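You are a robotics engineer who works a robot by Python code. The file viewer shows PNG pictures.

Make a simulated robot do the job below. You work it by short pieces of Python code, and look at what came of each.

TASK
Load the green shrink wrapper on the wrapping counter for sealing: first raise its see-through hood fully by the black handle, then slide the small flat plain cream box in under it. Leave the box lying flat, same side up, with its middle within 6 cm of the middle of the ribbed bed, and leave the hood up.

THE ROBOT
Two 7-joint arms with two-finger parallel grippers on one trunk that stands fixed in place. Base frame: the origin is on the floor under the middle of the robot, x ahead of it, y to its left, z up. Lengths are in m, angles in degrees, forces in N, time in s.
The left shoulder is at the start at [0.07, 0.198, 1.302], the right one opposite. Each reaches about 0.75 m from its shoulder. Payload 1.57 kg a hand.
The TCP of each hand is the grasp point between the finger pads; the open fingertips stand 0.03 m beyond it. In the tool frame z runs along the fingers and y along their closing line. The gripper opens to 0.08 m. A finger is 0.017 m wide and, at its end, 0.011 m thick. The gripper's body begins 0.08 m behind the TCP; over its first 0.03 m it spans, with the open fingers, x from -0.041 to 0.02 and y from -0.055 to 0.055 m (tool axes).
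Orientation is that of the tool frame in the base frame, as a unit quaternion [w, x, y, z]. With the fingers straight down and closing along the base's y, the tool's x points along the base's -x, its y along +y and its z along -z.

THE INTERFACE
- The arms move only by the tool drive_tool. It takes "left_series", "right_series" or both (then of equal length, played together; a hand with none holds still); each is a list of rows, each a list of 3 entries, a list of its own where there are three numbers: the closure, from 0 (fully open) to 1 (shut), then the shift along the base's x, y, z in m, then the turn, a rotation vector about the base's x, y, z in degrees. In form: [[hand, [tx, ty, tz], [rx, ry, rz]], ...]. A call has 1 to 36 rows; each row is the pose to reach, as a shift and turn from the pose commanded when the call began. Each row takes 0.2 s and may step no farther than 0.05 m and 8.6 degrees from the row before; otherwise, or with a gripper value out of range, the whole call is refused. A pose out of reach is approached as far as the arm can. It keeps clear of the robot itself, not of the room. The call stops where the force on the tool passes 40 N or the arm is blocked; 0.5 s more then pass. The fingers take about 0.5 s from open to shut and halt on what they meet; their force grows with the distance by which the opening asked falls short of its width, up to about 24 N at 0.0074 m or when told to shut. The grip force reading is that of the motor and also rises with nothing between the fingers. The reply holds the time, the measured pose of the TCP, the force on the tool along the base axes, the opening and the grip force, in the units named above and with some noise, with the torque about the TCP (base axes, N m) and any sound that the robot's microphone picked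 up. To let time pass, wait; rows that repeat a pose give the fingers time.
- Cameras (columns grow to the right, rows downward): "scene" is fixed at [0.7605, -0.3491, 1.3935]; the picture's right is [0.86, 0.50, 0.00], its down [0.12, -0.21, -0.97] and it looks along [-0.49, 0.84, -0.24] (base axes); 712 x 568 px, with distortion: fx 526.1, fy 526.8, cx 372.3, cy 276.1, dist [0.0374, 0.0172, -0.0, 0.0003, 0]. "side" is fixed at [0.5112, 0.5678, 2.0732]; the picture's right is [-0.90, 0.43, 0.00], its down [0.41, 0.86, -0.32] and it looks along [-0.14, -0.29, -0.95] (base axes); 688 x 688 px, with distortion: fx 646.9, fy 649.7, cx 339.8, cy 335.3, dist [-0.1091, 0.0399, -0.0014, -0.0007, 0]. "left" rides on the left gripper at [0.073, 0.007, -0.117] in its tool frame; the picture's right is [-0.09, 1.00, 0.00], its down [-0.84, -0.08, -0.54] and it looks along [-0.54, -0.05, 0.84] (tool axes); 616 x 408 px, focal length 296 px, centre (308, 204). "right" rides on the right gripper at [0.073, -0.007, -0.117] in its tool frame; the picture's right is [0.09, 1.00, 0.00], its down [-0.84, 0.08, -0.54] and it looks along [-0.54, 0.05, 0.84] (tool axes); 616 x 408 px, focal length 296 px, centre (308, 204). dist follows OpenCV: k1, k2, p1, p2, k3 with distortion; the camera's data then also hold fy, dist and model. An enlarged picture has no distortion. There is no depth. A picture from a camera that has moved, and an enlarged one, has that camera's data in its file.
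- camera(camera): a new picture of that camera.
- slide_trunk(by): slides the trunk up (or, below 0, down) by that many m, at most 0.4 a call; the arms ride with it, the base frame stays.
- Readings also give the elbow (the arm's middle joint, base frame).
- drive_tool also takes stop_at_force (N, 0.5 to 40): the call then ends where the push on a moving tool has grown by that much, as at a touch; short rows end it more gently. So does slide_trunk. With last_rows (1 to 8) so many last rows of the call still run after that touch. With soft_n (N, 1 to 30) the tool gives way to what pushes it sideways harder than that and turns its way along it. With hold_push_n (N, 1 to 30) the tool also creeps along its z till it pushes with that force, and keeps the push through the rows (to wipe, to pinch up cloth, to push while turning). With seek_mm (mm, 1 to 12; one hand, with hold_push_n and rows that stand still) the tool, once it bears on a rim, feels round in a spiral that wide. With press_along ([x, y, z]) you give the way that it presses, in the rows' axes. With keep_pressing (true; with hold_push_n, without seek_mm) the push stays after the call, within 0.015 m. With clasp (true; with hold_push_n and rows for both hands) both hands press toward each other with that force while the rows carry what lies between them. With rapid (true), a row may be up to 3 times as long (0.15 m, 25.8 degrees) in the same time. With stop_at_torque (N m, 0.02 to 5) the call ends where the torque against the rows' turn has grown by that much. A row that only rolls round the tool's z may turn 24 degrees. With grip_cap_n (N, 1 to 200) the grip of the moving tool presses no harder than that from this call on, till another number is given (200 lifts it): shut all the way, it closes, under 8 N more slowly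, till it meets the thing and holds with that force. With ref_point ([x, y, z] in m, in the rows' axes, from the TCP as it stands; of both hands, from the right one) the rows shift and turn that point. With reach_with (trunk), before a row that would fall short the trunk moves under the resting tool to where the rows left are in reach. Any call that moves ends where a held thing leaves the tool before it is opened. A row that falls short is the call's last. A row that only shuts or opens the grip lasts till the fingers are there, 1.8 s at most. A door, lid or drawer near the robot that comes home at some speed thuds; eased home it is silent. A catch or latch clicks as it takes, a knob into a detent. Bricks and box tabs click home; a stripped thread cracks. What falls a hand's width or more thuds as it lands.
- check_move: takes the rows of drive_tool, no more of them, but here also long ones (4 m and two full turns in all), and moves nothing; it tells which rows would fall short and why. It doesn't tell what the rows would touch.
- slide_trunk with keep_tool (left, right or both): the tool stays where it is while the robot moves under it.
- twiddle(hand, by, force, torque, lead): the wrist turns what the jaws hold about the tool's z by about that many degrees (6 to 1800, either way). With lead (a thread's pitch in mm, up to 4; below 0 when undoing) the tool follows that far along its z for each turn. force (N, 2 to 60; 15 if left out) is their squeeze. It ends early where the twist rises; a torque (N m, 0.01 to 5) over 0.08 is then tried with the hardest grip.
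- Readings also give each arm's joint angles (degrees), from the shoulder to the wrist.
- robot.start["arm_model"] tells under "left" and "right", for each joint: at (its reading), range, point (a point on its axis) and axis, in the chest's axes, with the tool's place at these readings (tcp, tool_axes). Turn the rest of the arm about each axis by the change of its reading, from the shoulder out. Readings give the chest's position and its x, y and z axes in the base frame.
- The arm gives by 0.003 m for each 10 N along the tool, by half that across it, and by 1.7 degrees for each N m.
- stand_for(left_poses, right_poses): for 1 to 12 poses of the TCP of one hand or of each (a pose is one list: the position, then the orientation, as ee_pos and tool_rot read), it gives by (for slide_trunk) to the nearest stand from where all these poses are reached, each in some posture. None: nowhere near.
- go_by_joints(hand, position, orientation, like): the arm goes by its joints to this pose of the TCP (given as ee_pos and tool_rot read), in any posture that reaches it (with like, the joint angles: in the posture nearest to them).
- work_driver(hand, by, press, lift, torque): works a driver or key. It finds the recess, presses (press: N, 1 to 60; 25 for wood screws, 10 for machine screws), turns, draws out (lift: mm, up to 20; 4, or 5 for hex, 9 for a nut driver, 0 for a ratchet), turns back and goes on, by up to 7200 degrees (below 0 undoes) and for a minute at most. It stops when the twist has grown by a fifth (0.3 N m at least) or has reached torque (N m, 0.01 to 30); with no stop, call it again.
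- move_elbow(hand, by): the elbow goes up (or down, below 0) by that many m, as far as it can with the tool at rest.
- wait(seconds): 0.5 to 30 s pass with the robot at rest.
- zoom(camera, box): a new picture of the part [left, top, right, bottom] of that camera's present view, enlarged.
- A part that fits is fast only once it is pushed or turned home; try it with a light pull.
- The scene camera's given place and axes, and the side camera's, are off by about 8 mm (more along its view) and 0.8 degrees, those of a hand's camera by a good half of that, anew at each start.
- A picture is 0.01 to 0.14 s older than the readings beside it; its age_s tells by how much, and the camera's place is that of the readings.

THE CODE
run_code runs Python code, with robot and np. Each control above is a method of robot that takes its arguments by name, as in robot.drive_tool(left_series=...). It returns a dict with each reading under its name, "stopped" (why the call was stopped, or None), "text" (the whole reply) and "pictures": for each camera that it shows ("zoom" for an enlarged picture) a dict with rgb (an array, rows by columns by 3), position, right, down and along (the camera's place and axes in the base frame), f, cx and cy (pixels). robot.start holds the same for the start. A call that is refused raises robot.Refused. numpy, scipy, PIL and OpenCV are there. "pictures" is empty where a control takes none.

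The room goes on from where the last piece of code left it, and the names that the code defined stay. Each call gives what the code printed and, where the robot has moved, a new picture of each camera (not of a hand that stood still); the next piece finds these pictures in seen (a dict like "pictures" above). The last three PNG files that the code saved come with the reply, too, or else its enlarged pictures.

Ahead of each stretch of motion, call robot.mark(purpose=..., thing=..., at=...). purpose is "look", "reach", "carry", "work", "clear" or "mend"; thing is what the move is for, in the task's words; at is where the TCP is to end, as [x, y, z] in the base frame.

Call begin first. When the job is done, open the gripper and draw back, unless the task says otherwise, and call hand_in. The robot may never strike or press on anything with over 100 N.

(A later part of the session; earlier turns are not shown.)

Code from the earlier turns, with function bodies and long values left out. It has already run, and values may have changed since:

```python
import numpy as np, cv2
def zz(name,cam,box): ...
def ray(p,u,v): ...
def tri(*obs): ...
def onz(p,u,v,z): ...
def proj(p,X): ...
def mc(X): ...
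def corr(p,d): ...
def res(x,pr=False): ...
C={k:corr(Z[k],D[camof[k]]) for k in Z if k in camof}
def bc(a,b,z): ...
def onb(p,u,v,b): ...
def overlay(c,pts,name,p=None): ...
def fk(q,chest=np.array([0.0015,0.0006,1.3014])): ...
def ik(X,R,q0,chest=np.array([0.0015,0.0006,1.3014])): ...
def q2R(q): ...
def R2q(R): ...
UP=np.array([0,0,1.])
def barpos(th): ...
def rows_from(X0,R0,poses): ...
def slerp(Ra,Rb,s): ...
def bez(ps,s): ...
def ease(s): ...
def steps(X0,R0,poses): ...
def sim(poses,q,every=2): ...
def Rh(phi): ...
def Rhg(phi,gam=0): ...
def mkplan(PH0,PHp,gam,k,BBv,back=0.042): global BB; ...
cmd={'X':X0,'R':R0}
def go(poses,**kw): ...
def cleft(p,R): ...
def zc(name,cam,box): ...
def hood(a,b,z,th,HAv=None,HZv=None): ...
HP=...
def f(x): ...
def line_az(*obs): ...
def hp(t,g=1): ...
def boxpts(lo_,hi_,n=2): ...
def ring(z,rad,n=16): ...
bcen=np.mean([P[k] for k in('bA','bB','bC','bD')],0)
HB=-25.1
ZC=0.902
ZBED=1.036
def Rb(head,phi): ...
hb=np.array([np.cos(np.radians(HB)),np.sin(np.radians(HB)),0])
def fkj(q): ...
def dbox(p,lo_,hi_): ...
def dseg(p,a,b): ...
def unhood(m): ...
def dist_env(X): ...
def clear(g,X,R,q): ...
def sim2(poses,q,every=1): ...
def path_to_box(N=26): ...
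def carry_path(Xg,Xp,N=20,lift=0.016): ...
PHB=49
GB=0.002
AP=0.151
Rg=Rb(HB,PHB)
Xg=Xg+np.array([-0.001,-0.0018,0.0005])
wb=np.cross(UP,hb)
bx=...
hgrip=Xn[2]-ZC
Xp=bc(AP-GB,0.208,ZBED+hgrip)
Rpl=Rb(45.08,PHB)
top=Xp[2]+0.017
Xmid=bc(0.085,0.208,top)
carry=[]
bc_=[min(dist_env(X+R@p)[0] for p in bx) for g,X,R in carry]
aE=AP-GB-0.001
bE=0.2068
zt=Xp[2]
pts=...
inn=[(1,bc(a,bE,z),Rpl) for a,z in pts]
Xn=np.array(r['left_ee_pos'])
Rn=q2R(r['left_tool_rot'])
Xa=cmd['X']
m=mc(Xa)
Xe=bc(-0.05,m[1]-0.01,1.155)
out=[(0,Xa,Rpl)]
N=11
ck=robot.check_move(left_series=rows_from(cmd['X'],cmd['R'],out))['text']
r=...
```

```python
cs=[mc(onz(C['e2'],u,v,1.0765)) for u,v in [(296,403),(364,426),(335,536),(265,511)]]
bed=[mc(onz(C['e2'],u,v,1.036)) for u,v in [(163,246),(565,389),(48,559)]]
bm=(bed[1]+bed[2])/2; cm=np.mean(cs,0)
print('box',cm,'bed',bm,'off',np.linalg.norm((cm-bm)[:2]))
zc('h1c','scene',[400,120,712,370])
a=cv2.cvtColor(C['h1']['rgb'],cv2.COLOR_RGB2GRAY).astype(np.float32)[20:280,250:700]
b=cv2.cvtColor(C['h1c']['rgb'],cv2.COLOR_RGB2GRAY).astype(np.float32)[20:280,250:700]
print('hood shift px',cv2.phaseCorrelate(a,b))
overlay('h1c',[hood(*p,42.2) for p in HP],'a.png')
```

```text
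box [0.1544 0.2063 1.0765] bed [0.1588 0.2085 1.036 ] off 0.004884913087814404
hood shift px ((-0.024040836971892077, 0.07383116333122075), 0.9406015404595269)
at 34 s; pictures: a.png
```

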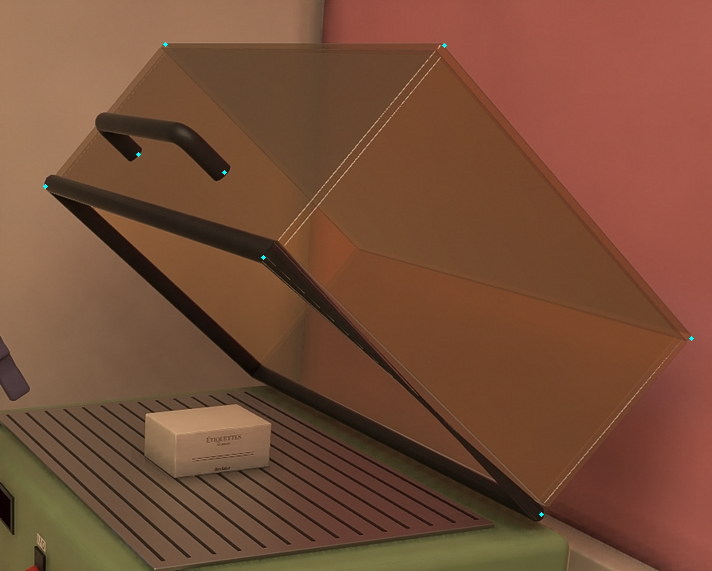

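Request:
hand_in()

```text
Handed in.
```

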